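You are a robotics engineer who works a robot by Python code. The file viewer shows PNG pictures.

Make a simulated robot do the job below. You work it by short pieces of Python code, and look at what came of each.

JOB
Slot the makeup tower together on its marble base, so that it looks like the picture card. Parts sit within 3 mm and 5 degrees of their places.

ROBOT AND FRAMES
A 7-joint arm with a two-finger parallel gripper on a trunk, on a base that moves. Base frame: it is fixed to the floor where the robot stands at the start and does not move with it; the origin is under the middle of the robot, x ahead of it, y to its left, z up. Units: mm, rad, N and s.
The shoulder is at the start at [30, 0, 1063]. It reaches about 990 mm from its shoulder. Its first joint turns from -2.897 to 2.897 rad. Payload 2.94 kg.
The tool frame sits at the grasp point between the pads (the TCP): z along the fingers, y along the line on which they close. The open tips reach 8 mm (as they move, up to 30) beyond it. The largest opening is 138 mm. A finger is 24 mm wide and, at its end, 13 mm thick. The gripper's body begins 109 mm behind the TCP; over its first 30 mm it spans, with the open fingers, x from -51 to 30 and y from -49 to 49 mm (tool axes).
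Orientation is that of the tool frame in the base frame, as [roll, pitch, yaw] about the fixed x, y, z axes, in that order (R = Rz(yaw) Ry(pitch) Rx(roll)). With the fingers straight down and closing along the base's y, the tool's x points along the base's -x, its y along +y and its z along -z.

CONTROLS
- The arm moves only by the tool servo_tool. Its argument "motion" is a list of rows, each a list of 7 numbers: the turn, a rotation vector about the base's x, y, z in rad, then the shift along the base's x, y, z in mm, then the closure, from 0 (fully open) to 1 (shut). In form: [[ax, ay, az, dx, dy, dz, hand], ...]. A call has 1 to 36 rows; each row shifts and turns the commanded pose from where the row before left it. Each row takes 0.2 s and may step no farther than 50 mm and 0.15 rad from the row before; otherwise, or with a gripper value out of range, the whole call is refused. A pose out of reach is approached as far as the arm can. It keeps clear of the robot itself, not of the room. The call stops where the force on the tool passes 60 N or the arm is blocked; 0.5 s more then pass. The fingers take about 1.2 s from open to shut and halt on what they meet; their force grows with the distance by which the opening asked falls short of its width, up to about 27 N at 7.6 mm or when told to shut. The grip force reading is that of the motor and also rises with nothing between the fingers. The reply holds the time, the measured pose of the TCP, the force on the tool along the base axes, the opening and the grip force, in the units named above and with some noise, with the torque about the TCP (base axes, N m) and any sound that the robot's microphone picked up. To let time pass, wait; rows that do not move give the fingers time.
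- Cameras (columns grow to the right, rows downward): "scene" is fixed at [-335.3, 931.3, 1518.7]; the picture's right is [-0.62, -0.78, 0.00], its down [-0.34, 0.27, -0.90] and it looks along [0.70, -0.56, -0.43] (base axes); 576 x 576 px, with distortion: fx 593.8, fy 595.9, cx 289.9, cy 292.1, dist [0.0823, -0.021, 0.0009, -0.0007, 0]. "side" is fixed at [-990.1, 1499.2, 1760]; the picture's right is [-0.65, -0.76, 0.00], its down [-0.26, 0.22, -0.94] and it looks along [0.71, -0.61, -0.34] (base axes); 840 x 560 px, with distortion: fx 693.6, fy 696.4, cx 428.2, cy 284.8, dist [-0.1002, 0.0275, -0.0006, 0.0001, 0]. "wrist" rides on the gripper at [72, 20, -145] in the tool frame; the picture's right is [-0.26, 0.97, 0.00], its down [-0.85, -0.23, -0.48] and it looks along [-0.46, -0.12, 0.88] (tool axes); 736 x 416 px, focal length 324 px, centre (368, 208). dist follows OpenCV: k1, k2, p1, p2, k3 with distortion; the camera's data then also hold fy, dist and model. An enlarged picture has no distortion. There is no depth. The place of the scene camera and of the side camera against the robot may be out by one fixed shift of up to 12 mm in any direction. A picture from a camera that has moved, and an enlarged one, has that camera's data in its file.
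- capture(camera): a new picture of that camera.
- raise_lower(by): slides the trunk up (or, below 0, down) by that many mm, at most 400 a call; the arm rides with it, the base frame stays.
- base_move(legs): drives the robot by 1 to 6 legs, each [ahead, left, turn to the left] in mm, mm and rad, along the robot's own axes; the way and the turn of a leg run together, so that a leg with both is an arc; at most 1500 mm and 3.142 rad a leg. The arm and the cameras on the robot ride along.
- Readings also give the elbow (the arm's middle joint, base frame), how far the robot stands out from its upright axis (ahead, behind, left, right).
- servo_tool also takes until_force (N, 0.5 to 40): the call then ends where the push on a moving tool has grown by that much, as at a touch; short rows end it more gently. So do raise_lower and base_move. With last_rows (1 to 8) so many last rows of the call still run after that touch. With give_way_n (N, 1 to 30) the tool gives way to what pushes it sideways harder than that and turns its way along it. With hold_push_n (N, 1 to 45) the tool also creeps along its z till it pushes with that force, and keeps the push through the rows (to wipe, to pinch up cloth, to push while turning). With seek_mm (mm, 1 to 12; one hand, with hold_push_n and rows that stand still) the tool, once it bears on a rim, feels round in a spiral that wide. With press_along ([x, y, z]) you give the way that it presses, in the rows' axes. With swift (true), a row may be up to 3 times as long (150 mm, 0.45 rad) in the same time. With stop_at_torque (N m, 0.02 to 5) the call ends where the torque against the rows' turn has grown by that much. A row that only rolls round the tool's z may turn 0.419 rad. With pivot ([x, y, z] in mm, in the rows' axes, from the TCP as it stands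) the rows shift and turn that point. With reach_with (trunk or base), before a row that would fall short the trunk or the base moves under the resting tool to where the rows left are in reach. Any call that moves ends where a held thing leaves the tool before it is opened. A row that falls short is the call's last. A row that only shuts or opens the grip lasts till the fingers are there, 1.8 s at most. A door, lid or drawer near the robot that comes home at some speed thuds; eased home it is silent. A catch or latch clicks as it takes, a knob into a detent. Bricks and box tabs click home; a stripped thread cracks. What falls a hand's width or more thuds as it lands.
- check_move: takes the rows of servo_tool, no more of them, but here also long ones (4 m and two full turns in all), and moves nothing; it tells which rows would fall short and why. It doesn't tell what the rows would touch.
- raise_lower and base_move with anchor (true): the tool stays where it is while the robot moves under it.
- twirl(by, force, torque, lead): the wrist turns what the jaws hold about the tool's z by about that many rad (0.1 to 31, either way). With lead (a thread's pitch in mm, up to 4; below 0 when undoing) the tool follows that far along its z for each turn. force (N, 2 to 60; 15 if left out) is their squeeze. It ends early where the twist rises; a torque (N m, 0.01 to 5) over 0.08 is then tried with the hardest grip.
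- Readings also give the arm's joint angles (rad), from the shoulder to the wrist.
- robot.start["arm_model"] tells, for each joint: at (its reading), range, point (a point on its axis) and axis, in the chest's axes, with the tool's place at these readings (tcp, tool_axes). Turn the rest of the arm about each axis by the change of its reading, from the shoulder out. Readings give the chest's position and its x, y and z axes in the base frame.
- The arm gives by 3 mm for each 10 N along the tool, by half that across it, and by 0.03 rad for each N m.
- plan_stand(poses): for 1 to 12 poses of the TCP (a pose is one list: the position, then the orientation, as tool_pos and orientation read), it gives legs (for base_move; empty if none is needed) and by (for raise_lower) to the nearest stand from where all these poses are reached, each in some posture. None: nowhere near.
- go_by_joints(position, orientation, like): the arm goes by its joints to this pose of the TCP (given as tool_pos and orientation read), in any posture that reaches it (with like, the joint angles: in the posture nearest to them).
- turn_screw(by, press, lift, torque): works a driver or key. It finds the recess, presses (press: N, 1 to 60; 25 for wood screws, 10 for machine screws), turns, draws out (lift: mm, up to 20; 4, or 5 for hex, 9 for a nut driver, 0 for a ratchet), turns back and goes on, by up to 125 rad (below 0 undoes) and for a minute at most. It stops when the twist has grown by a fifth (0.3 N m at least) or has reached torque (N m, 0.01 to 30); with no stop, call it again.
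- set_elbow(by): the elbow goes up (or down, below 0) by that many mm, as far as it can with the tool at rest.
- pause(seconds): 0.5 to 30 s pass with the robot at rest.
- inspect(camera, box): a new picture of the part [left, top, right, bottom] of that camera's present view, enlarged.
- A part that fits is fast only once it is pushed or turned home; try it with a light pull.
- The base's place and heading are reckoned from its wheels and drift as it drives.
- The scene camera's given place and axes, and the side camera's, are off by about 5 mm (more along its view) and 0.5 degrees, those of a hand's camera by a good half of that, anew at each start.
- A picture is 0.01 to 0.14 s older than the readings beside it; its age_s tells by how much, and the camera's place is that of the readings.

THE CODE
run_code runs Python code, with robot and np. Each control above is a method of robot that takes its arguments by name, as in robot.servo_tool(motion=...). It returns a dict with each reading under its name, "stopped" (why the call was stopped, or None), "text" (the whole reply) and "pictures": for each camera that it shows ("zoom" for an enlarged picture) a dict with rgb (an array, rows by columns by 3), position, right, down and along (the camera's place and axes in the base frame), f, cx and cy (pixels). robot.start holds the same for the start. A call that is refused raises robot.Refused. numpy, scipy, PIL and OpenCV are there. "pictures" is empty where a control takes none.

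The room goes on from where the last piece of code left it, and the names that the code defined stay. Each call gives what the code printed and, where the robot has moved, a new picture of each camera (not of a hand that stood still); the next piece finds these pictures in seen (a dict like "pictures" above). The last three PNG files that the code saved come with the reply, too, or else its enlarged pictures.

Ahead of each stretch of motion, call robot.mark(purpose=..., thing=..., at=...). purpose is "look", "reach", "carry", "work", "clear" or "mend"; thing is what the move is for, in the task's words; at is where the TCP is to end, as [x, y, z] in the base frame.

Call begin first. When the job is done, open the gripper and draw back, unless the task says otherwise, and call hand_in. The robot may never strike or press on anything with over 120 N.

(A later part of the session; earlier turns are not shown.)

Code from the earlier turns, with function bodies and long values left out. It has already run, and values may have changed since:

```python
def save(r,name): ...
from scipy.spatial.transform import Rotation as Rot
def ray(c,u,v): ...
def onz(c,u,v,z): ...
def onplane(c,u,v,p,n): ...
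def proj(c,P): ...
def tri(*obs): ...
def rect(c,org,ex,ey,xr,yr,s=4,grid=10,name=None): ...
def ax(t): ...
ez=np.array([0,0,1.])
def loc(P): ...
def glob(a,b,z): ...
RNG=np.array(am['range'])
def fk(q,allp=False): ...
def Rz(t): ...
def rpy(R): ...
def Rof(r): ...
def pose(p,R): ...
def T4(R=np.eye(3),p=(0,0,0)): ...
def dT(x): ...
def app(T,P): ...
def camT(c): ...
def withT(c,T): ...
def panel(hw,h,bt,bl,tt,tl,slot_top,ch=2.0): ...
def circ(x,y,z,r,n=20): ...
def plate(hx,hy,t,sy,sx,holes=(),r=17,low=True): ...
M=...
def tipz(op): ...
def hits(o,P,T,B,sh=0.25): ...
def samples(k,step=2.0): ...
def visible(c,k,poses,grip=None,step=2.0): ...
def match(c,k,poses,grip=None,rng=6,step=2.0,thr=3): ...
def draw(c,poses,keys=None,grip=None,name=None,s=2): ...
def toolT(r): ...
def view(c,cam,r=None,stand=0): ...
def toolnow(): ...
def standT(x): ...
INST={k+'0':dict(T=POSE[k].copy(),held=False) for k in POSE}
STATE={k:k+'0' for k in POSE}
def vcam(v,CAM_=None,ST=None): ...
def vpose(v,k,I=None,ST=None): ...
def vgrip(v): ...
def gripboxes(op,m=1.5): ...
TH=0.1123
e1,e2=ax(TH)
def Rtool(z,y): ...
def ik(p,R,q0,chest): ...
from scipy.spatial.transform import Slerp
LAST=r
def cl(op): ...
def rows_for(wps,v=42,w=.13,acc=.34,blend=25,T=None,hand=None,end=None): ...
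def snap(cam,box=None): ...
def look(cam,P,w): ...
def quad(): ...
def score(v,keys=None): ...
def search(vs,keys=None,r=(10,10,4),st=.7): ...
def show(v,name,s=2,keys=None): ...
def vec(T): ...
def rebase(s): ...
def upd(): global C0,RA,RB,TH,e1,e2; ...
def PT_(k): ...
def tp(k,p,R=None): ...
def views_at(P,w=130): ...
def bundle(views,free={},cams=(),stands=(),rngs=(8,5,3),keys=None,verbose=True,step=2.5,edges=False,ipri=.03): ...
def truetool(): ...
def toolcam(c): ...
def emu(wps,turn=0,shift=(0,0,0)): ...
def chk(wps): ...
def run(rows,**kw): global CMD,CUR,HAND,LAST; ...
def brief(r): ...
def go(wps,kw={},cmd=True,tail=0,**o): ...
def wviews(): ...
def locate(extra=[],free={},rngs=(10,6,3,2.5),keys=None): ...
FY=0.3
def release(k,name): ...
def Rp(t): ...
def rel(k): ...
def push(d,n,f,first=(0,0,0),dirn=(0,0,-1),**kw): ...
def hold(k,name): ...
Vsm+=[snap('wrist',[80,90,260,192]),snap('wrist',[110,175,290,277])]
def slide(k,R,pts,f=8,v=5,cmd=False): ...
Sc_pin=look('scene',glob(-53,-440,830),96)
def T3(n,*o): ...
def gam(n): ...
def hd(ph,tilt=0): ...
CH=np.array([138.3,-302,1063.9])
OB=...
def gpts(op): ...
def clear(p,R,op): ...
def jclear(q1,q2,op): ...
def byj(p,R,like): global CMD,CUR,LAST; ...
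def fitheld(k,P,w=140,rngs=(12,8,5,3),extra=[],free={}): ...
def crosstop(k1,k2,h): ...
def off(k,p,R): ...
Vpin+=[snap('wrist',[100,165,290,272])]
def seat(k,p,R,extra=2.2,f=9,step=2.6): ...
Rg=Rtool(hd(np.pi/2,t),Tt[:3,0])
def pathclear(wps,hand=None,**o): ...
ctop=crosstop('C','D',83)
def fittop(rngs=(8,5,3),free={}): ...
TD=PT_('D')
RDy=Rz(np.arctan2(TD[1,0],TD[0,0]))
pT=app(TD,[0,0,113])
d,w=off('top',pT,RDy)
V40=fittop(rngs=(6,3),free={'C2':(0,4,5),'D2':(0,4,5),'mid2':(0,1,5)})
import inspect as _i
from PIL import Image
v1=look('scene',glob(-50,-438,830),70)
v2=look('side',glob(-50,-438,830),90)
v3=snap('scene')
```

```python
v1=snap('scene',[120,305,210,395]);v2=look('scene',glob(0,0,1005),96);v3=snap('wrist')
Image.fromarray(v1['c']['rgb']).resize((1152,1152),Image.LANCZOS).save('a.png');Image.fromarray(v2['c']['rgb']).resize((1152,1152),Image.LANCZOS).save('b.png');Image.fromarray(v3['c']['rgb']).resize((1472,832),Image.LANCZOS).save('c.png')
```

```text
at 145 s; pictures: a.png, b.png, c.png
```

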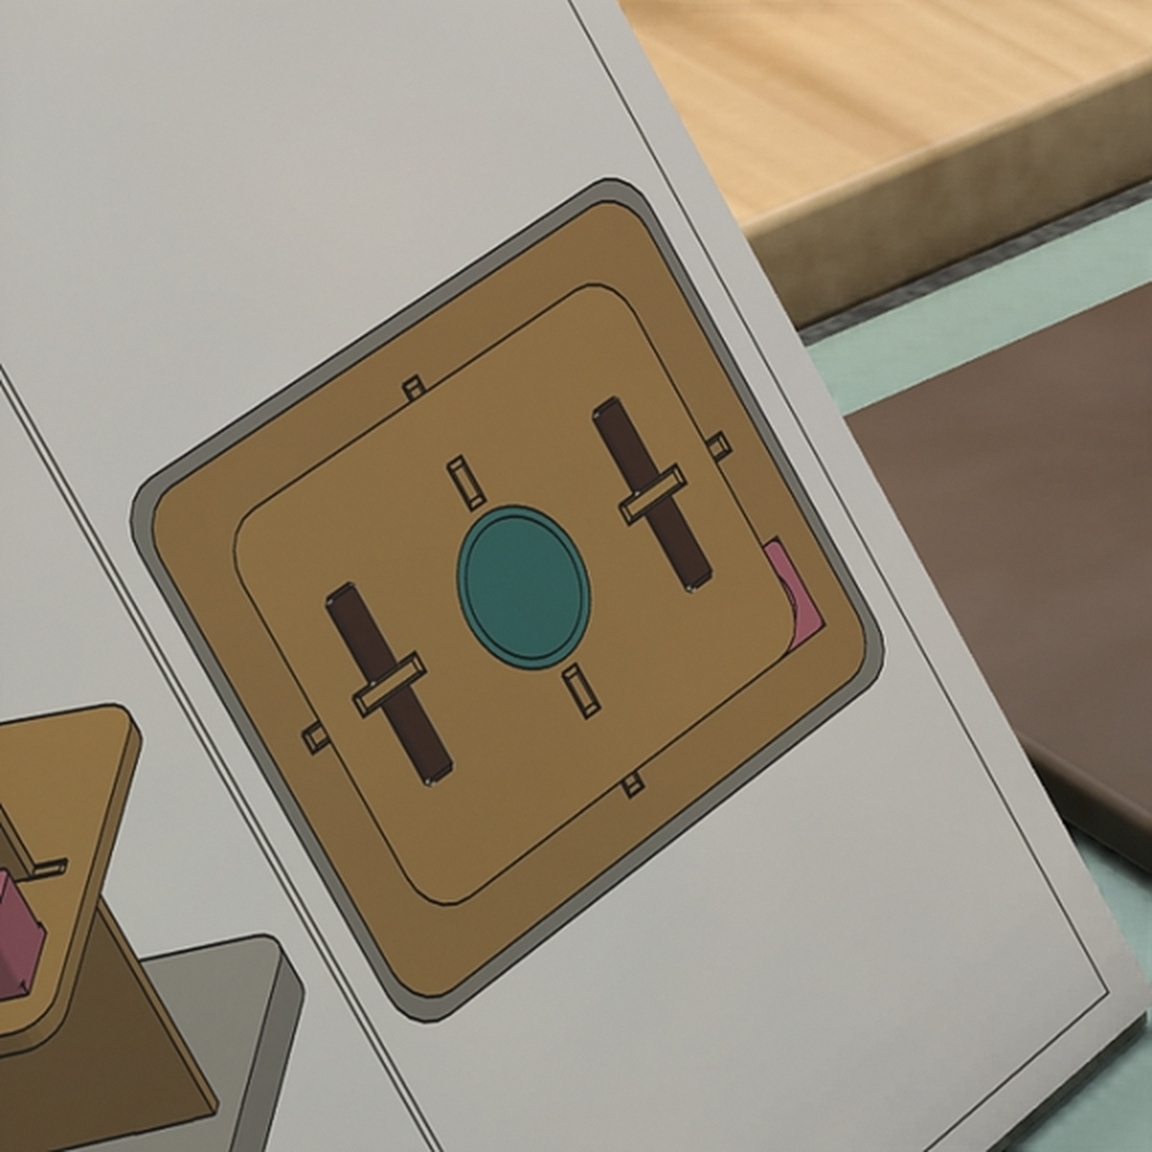

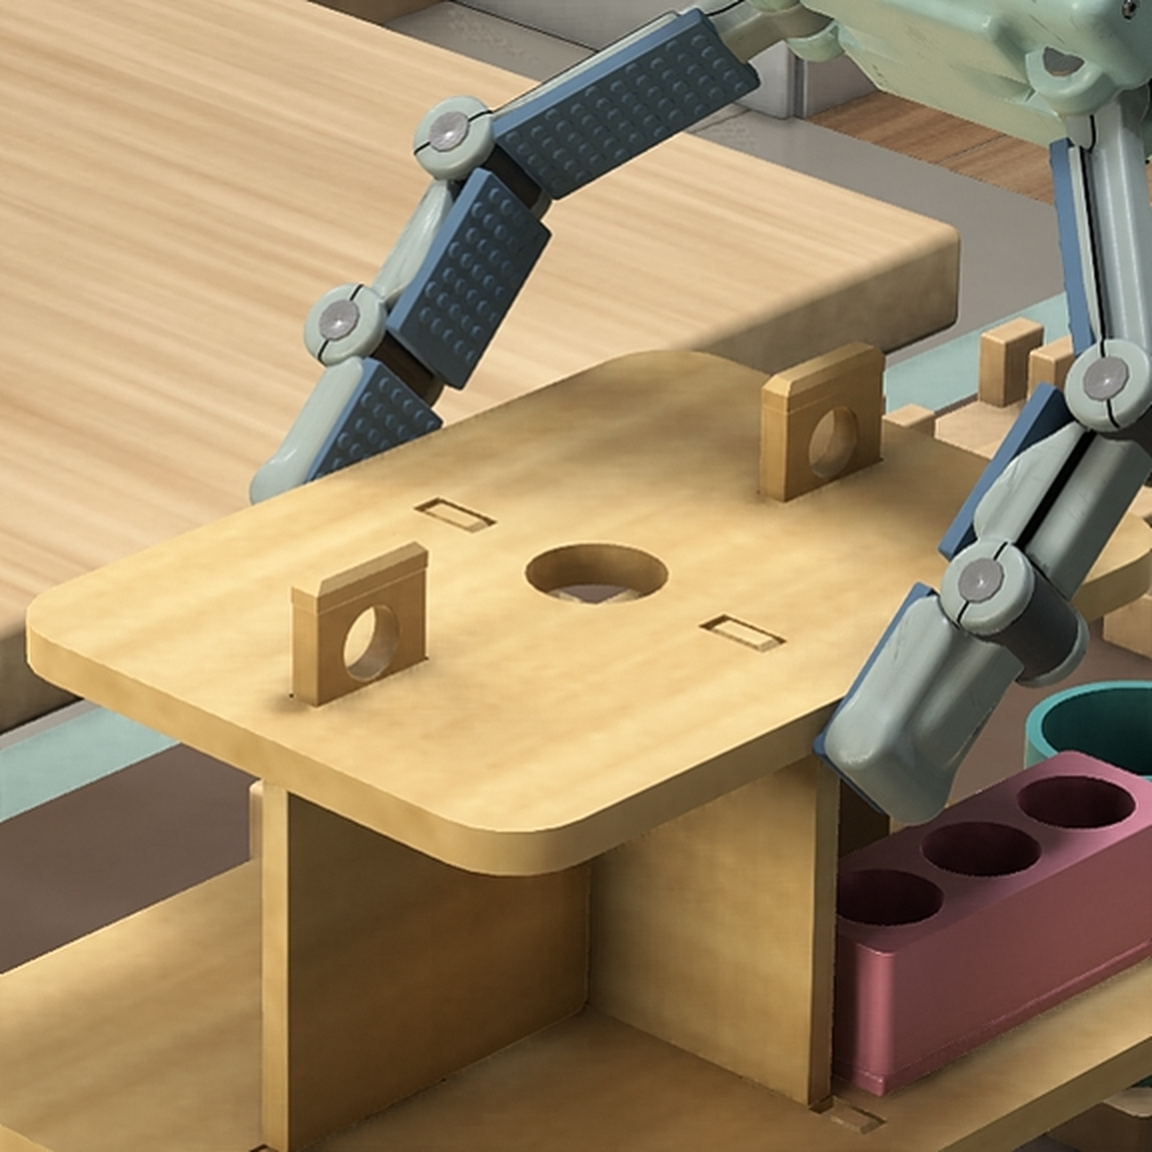

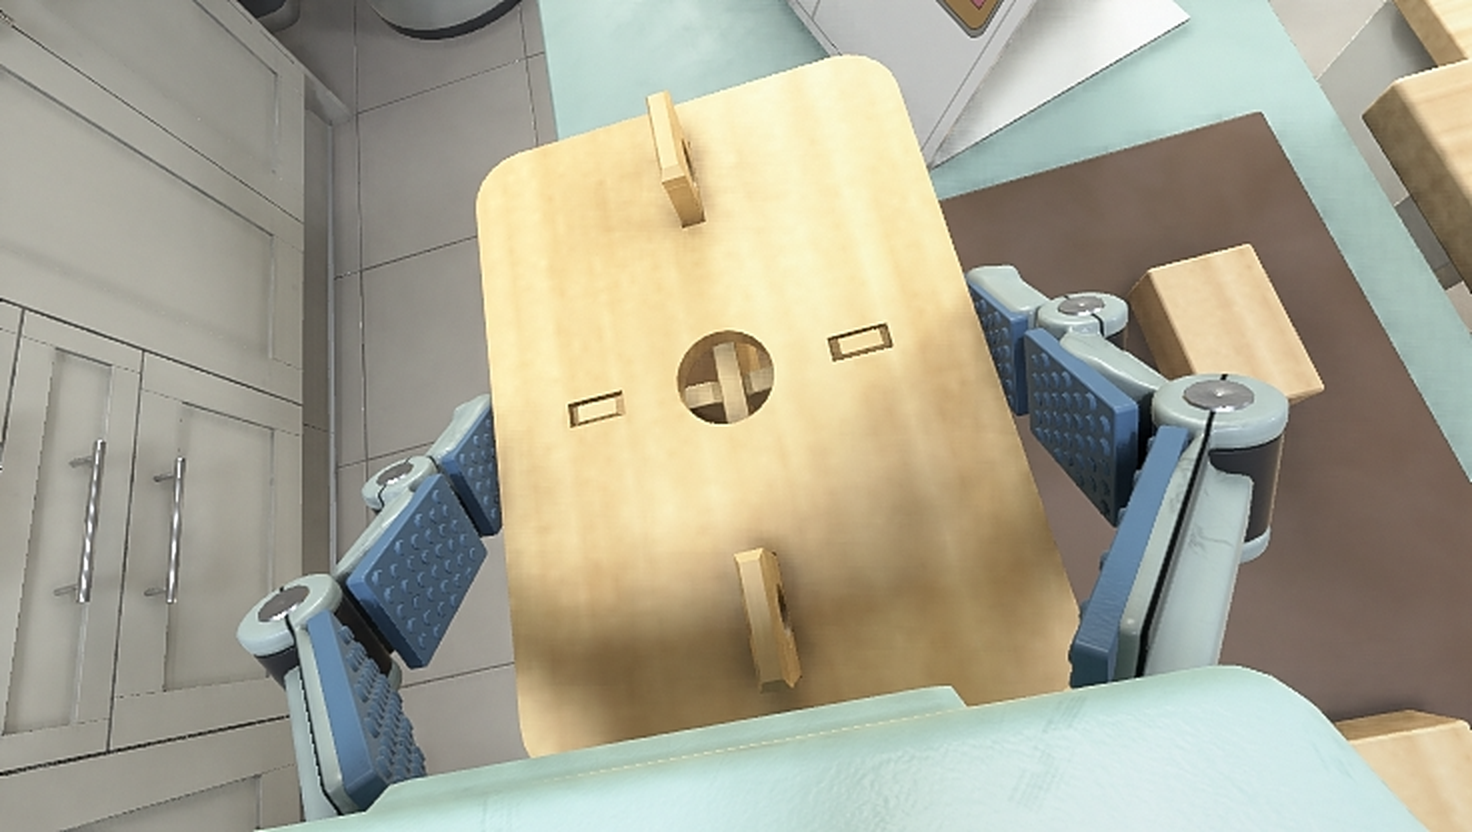

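```python
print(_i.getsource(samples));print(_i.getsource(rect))
_vis0=visible
def visible(c,k,poses,grip=None,step=2.0):
    P,D=samples(k,step);o=np.array(c['position'])
    for (r,z1,z2) in M[k].get('cyl',[]):
        ol=app(np.linalg.inv(poses[k]),o[None])[0];ph=np.arctan2(ol[1],ol[0]);da=np.arccos(min(1,r/np.hypot(*ol[:2])))
        zs=np.arange(z1,z2,step*.6)
        for s in(-1,1):
            P=np.r_[P,np.c_[np.full(len(zs),r*np.cos(ph+s*da)),np.full(len(zs),r*np.sin(ph+s*da)),zs]];D=np.r_[D,np.tile([0,0,1.],(len(zs),1))]
    W=app(poses[k],P)
    v=(W-o)@c['along']>20
    for j in poses:
        if j in M:v&=~hits(o,W,poses[j],M[j]['B'],.15 if j==k else -.3)
    if grip is not None:v&=~hits(o,W,grip[0],gripboxes(grip[1]),0)
    uv=proj(c,W);H,Wd=c['rgb'].shape[:2]
    v&=(uv[:,0]>6)&(uv[:,0]<Wd-6)&(uv[:,1]>6)&(uv[:,1]<H-6)
    return P[v],D[v]
print(type(Vpin),type(Sc_pin),[ (v['cam'],v['t'],v['stand']) for v in (Vpin if isinstance(Vpin,list) else [Vpin])+[Vsm[1]]])
vs=snap('scene',[288,200,576,488]);c=vcam(vs);Image.fromarray(c['rgb']).resize((1152,1152),Image.LANCZOS).save('a.png')
Image.fromarray((Vpin[0] if isinstance(Vpin,list) else Vpin)['c']['rgb']).save('b.png');Image.fromarray(Vsm[1]['c']['rgb']).save('c.png')
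print(LAST['stands out'],LAST['elbow'],LAST['chest position'],RNG)
q=np.array(LAST['joint angles'])
for ph in(45,55,60,70,90):
    R=Rtool(hd(np.radians(ph),.14),hd(np.radians(ph-90)))
    for b in(-460,-416):
        p=glob(-50,b,840)-23*R[:,2];qq,e=ik(p,R,np.array([0.75,1.14,0.16,1.84,0.77,1.59,0.22]),CH);print(ph,b,qq,round(e,2),min(clear(p,R,40).items(),key=lambda x:x[1]),clear(p,R,40)['mat'])
```

```text
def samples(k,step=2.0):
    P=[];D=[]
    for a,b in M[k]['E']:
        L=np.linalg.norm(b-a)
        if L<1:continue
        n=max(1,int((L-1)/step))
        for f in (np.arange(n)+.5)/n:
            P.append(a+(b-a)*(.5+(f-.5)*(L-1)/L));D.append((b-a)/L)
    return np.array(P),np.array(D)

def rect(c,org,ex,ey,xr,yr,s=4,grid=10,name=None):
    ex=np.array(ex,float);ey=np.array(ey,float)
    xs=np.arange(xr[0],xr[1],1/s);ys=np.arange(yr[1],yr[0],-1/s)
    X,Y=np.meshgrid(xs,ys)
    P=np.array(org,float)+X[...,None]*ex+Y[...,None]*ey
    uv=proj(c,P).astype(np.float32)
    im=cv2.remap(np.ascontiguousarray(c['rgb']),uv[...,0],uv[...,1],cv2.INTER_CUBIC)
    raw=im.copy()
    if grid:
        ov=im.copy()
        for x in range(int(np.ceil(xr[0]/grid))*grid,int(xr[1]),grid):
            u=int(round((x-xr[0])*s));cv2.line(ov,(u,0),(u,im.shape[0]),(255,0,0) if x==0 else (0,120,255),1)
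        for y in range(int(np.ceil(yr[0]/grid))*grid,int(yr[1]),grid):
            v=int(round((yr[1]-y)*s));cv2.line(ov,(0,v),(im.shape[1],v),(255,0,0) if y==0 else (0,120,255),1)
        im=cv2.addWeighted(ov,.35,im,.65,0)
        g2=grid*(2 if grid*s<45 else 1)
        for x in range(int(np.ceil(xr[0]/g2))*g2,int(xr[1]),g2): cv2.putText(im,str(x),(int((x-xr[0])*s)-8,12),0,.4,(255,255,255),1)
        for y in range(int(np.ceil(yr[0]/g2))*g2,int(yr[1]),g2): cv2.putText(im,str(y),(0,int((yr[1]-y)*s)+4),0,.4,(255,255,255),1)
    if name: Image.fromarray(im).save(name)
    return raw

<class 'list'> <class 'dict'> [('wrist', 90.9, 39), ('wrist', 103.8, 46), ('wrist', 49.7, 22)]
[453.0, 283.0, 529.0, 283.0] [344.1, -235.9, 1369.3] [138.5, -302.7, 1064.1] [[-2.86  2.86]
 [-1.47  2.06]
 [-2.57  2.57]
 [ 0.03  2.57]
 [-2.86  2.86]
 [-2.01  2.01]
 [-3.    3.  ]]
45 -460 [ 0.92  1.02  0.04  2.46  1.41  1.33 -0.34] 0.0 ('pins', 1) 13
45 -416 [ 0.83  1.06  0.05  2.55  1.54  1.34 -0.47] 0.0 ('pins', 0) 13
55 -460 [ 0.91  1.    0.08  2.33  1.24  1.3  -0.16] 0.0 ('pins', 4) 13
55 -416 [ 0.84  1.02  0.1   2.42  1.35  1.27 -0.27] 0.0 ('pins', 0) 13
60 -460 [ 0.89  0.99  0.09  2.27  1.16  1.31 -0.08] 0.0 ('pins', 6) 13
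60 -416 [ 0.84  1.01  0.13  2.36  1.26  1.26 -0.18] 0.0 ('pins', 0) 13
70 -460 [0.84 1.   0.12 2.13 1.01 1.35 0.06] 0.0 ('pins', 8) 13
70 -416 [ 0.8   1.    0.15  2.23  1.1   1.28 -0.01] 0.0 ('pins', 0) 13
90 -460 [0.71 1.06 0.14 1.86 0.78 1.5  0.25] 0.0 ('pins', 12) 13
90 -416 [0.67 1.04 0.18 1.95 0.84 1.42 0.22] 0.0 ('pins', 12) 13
at 145 s; pictures: a.png, b.png, c.png
```

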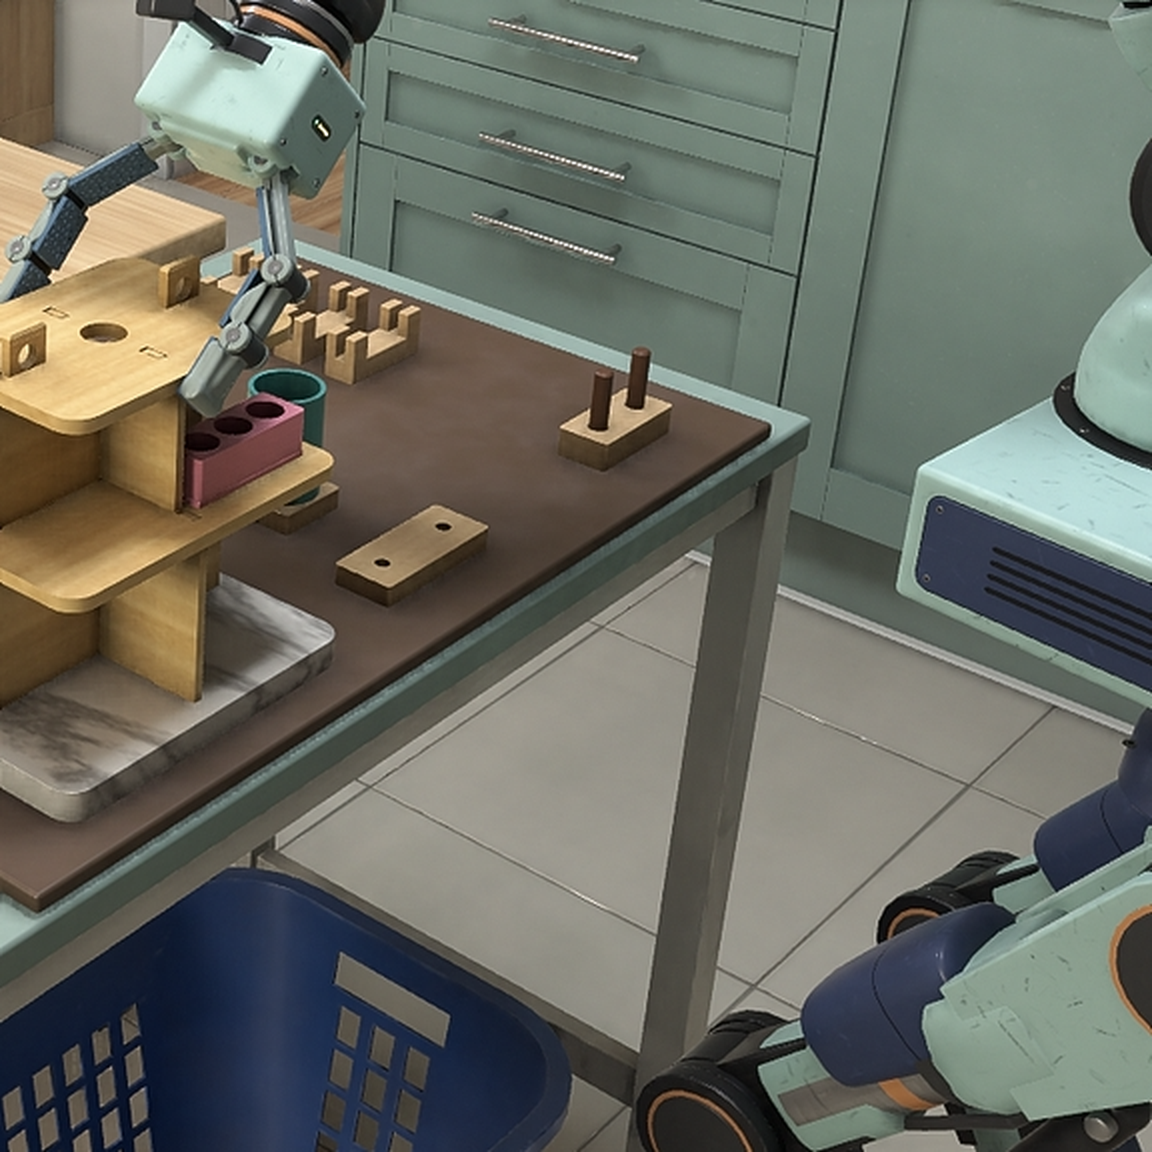

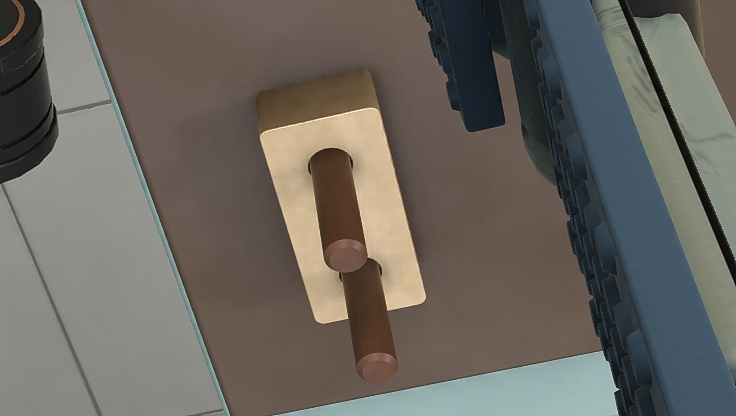

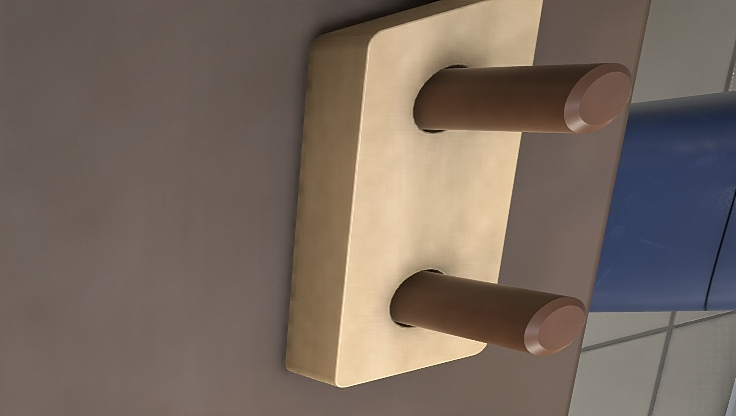

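```python
print('cabinet foot',onz(c,790/2,598/2,0),onz(c,1130/2,738/2,0))
print('chest corners if z=870',onz(c,918/2,468/2,870),onz(c,918/2,468/2,900))
for k in('p1','p2'):
    M[k]=dict(E=np.array(circ(0,0,30,4.5,14)+circ(0,0,28.5,6,16)+circ(0,0,-28.5,6,16)+circ(0,0,-30,4.5,14),float),
              B=np.array([[(-x,-y,-28.6),(x,y,28.6)] for x,y in((4.2,4.2),(5.5,2.3),(2.3,5.5),(5.9,.9),(.9,5.9))]+[[(-3.1,-3.1,-30),(3.1,3.1,30)]],float),cyl=[(6,-27,27.5)])
M['blk']=dict(E=np.array([[(s*17,-36,0),(s*17,36,0)] for s in(-1,1)]+[[(-13,s*40,0),(13,s*40,0)] for s in(-1,1)],float),B=np.array([[(-17,-40,-19),(17,40,0)]],float))
INST['p1_0']=dict(T=T4(Rz(TH),glob(-50,-460,822.5)),held=False);INST['p2_0']=dict(T=T4(Rz(TH),glob(-50,-416,822.5)),held=False);INST['blk0']=dict(T=T4(Rz(TH),glob(-50,-438,812.5)),held=False)
STATE.update(p1='p1_0',p2='p2_0',blk='blk0')
VP=[look('scene',glob(-50,-438,830),96),look('side',glob(-50,-438,830),140)]
for v in Vpin+[Vsm[1]]: v['st'].update(p1='p1_0',p2='p2_0',blk='blk0')
VP+=Vpin+[Vsm[1]]
bundle(VP,{'p1_0':range(3),'p2_0':range(3),'blk0':(0,1,2,5)},keys=['p1','p2','blk'],rngs=(10,6,4,3))
show(VP[0],'a.png',2,['p1','p2','blk']);show(VP[2],'b.png',2,['p1','p2','blk']);show(VP[4],'c.png',2,['p1','p2','blk'])
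OB['top']=[(-63,-86,991),(63,86,1001)]
print(M['top']['E'].reshape(-1,3).min(0),M['top']['E'].reshape(-1,3).max(0))
```

```text
cabinet foot [ 1022.63 -1355.54     0.  ] [  612.02 -1396.       0.  ]
chest corners if z=870 [ 281.59 -221.39  870.  ] [ 252.85 -167.93  900.  ]
scene 145.1 p1:78/0.53 p2:78/0.52 blk:61/0.53
side 145.1 p1:79/0.55 p2:79/0.50 blk:64/0.26
wrist 90.9 p1:79/1.37 p2:79/1.40 blk:61/1.89
wrist 103.8 p1:78/0.50 p2:79/0.38 blk:48/0.61
wrist 49.7 p1:55/2.20 p2:52/2.41 blk:38/0.34
p1_0 [ 503.1  -258.15  822.11] [  0.     0.   114.12] [ -50.31 -460.56  822.11]
p2_0 [ 498.18 -214.62  821.97] [  0.     0.   114.12] [ -50.24 -416.75  821.97]
blk0 [ 501.58 -236.54  811.48] [  0.     0.   105.89] [ -49.36 -438.92  811.48]
[-62. -85.  -8.] [62. 85.  0.]
at 145 s; pictures: a.png, b.png, c.png
```

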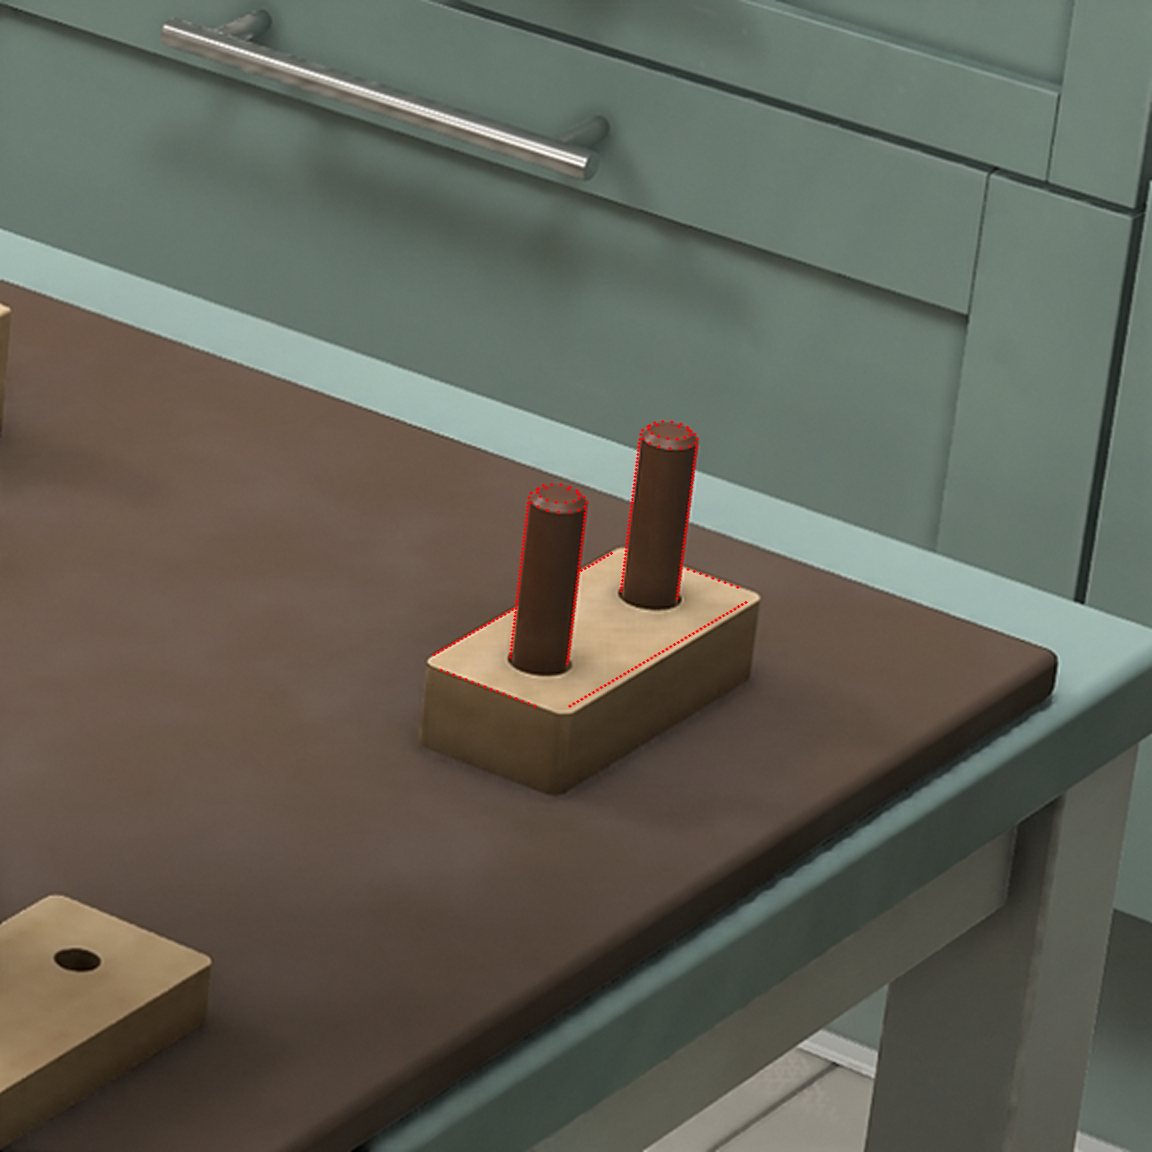

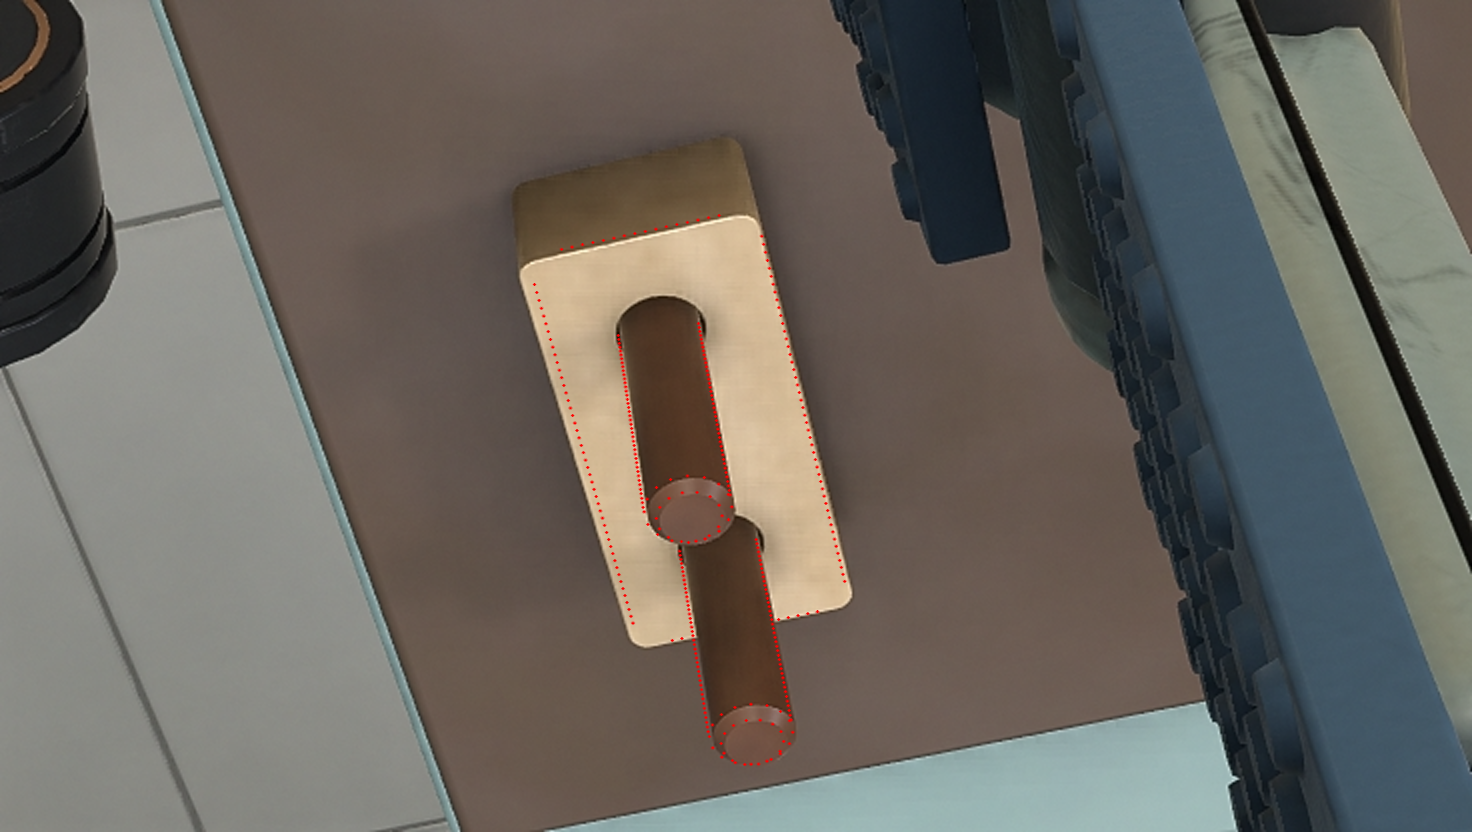

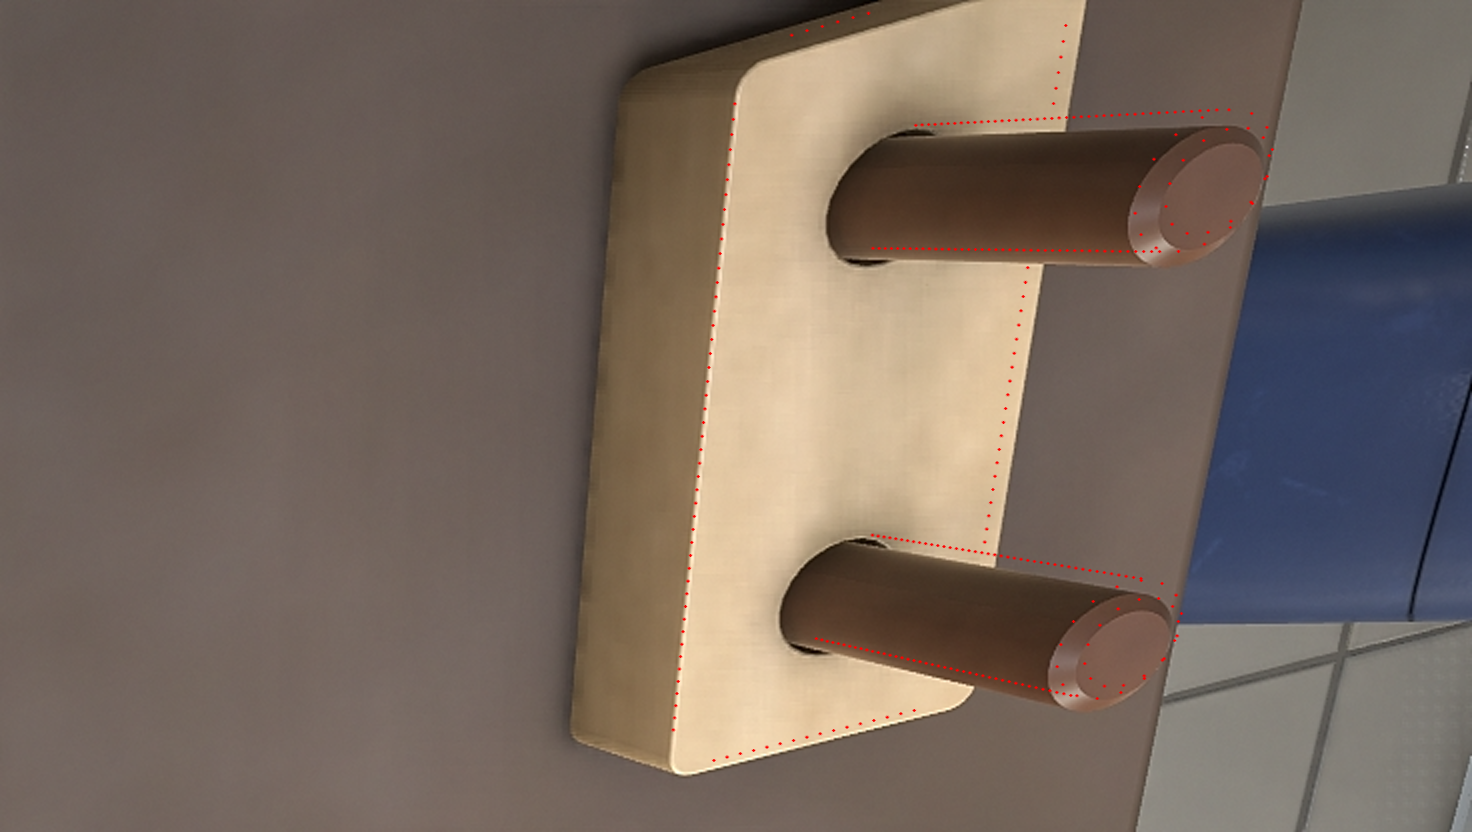

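```python
M['blk']=dict(E=np.array([[(s*18,-36,0),(s*18,36,0)] for s in(-1,1)]+[[(-14,s*40,0),(14,s*40,0)] for s in(-1,1)],float),B=np.array([[(-18,-40,-19),(18,40,0)]],float))
bundle(VP[:4],{'p1_0':range(3),'p2_0':range(3),'blk0':(0,1,2,5)},keys=['p1','p2','blk'],rngs=(6,4,3))
rel('D');rel('top');print(M['D']['B'])
TD=PT_('D');Rd=TD[:3,:3];print(Rz(-TH)@Rd)
ims=[]
for b in(58,-58):
    P=app(TD,np.array([[-3,b,90.]]))[0];row=[]
    for cam,w in(('scene',48),('side',60)):
        v=look(cam,P,w);rect(vcam(v),P,-Rd[:,1],Rd[:,2],(-16,16),(-12,20),s=16,grid=5,name='t.png');row.append(np.array(Image.open('t.png')))
    ims.append(np.hstack(row));print(loc(P))
Image.fromarray(np.vstack(ims)).save('a.png')
TIL=.14
RP=Rtool(hd(np.radians(72),TIL),hd(np.radians(72-90)))
def pingrip(k,R=RP,back=4.0):
    # pin axis crosses the finger's midline `back` mm behind the tips, 11.5 below the pin's top
    P=app(PT_(k),np.array([[0,0,30-11.5]]))[0];return P-R@np.array([0,FY,tipz(11)-back])
print(tipz(11),tipz(9),tipz(36))
pg=pingrip('p1');pre=pg+12*ez-6*RP[:,2]
T=truetool();p0=T[:3,3]
Rm=Slerp([0,1],Rot.from_matrix([Rg,RP]))
W1=[(p0-95*Rg[:,2],Rg,0),(pre+75*ez+25*e2,Rm(.85).as_matrix(),cl(40)),(pre,RP,cl(36))]
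print(chk(W1));print(pathclear(W1,hand=0,blend=45))
```

```text
scene 145.1 p1:79/0.24 p2:78/0.27 blk:62/0.06
side 145.1 p1:79/0.34 p2:79/0.40 blk:64/0.27
wrist 90.9 p1:79/1.52 p2:79/1.59 blk:71/1.55
wrist 103.8 p1:78/0.63 p2:79/0.34 blk:66/0.52
p1_0 [ 503.06 -258.34  821.9 ] [  0.     0.   114.12] [ -50.37 -460.75  821.9 ]
p2_0 [ 498.1  -214.71  821.88] [  0.     0.   114.12] [ -50.34 -416.83  821.88]
blk0 [ 500.59 -236.6   811.68] [  0.     0.   112.86] [ -50.35 -438.86  811.68]
D at [  0.79  -0.15 108.07] rot mrad (about a,b,z) [ 1.79 -6.95 -5.93]
top at [  0.08  -0.11 190.82] rot mrad (about a,b,z) [ 0.34 -1.37 -5.75]
[[[ -3.  -77.5   0. ]
  [  3.   -3.3  75. ]]

 [[ -3.  -71.   74. ]
  [  3.  -45.  105. ]]

 [[ -3.  -60.   -7.5]
  [  3.  -40.    1. ]]

 [[ -3.    3.3   0. ]
  [  3.   77.5  75. ]]

 [[ -3.   45.   74. ]
  [  3.   71.  105. ]]

 [[ -3.   40.   -7.5]
  [  3.   60.    1. ]]

 [[ -3.   -5.   37.5]
  [  3.    5.   75. ]]]
[[ 1.    0.01 -0.01]
 [-0.01  1.   -0.  ]
 [ 0.01  0.    1.  ]]
[  -2.49   57.71 1007.26]
[  -3.18  -58.29 1007.05]
27.736327496928 27.44715869866272 29.871692246881324
every row is in reach
[('top', 5), ('top', 7), ('top', 28), ('top', 36), ('top', 43), ('top', 60), ('top', 89), ('cup', 107), ('cup', 98), ('cup', 103), ('pins', 106), ('pins', 88), ('pins', 68), ('pins', 47), ('pins', 19), ('pins', 9), ('pins', 9)]
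at 145 s; pictures: scene, wrist, side, t.png, a.png
```

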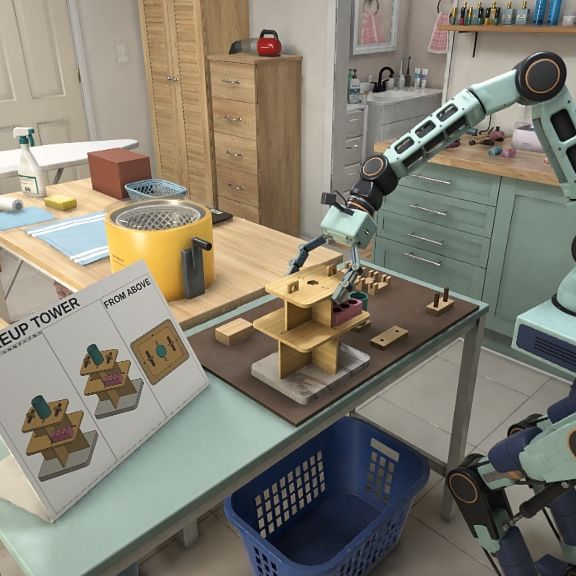

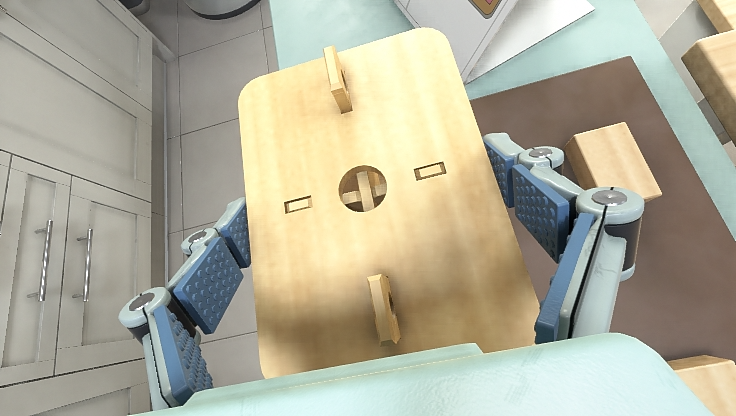

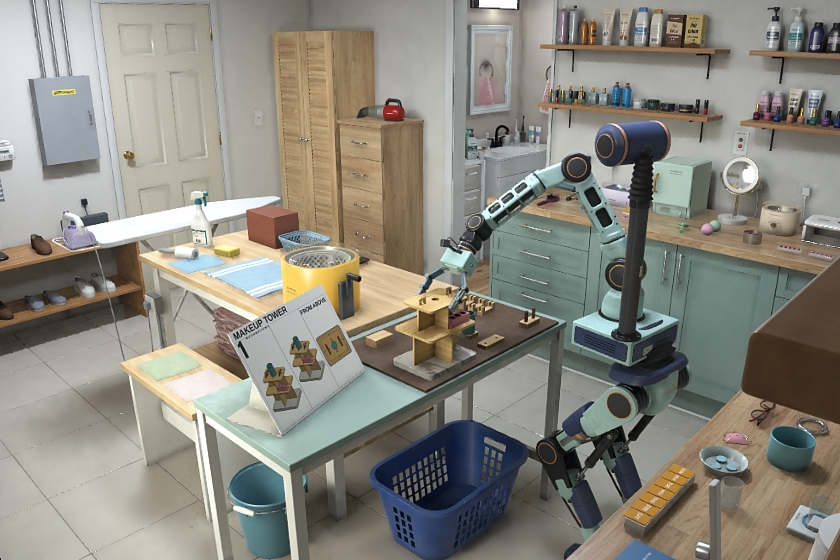

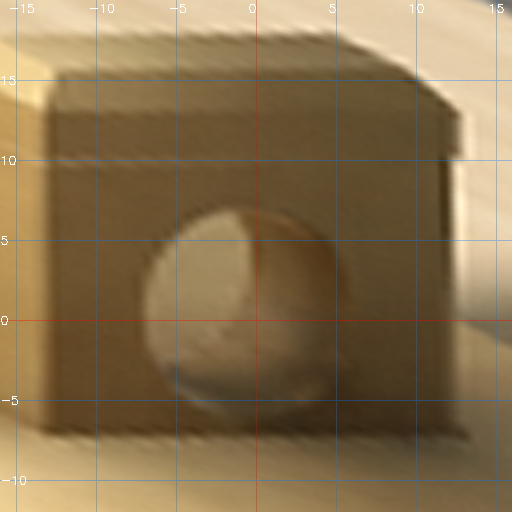

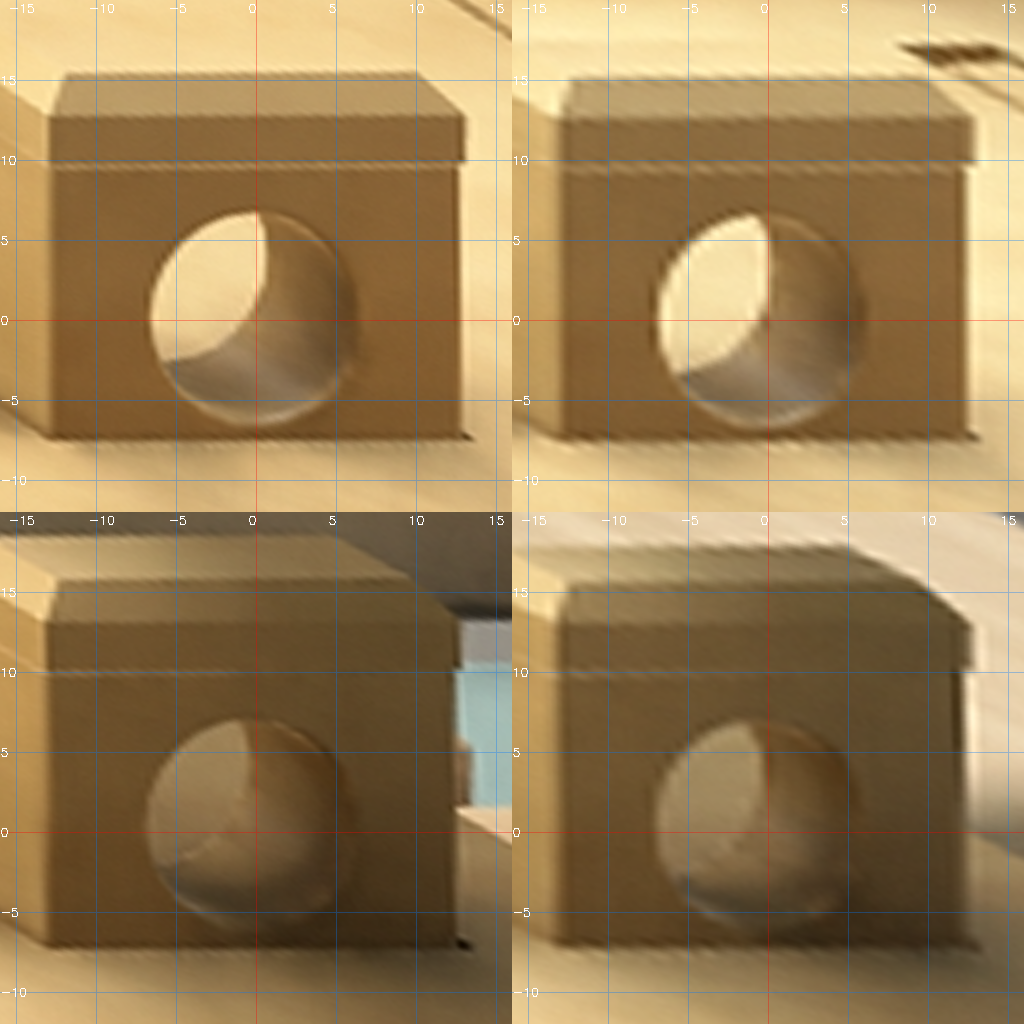

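```python
release('top','top2')
robot.mark(purpose='clear',thing='top shelf',at=p0.tolist())
run([[0,0,0,0,0,0,0.]])
assert LAST['opening']>133
robot.mark(purpose='reach',thing='first pin',at=pg.tolist())
r=go(W1,blend=45)
Pm=glob(-50,-455,845)
Vs=[look('scene',Pm,96),look('side',Pm,140)]
V=locate(keys=['p1','p2','blk','cup','base','pink','mid','A','B'])
vz=snap('wrist',[280,60,480,173])
show(Vs[0],'a.png',2,['p1','p2','blk']);show(vz,'b.png',2,['p1','p2','blk']);show(snap('wrist'),'c.png',2)
```

```text
t 146.1 | stopped: None | F [0.3, -0.1, 0.2] M [-0.01, 0.0, 0.02] | open 138.0 0.0 | q [-0.271, 0.466, 0.569, 1.843, 0.801, 0.527, 1.567] | chest [138.7, -302.5, 1063.9]
   mean force : [0.12, 0.13, 0.3]
  meas-cmd [-0.1   0.45  1.47] [ 1.12  4.94 -1.22]
t 150.0 | stopped: None | F [0.5, 0.7, 0.4] M [0.01, 0.03, -0.04] | open 37.1 0.0 | q [0.836, 0.965, 0.108, 2.121, 0.979, 1.388, 0.098] | chest [138.6, -302.4, 1063.9]
  meas-cmd [ 0.57  1.31 -0.74] [ 0.86 -2.14  1.51]
  err [ 0.41  1.29 -0.65] [ 0.87 -2.48  1.57] loc [ -59.21 -487.43  855.9 ]
wrist 150.0 A:93/0.85 B:126/0.79 base:152/0.16 mid:263/0.17 pink:69/0.78 cup:37/0.48 p1:43/0.20 p2:68/0.22 blk:2/0.26
wrist 150.0 base:1/0.10 cup:44/0.59 p1:55/0.16 p2:7/0.26 blk:15/0.08
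wrist 150.0 p1:54/0.22 p2:19/0.22 blk:22/0.11
wrist 150.0 p1:74/0.14 p2:2/0.30 blk:27/0.19
stand 66 [ 0.79 -3.19 -0.11] [-3.97  1.26 -1.93]
tool loc [ -59.6  -488.24  856.98]
at 150 s; pictures: scene, wrist, side, a.png, b.png, c.png
```

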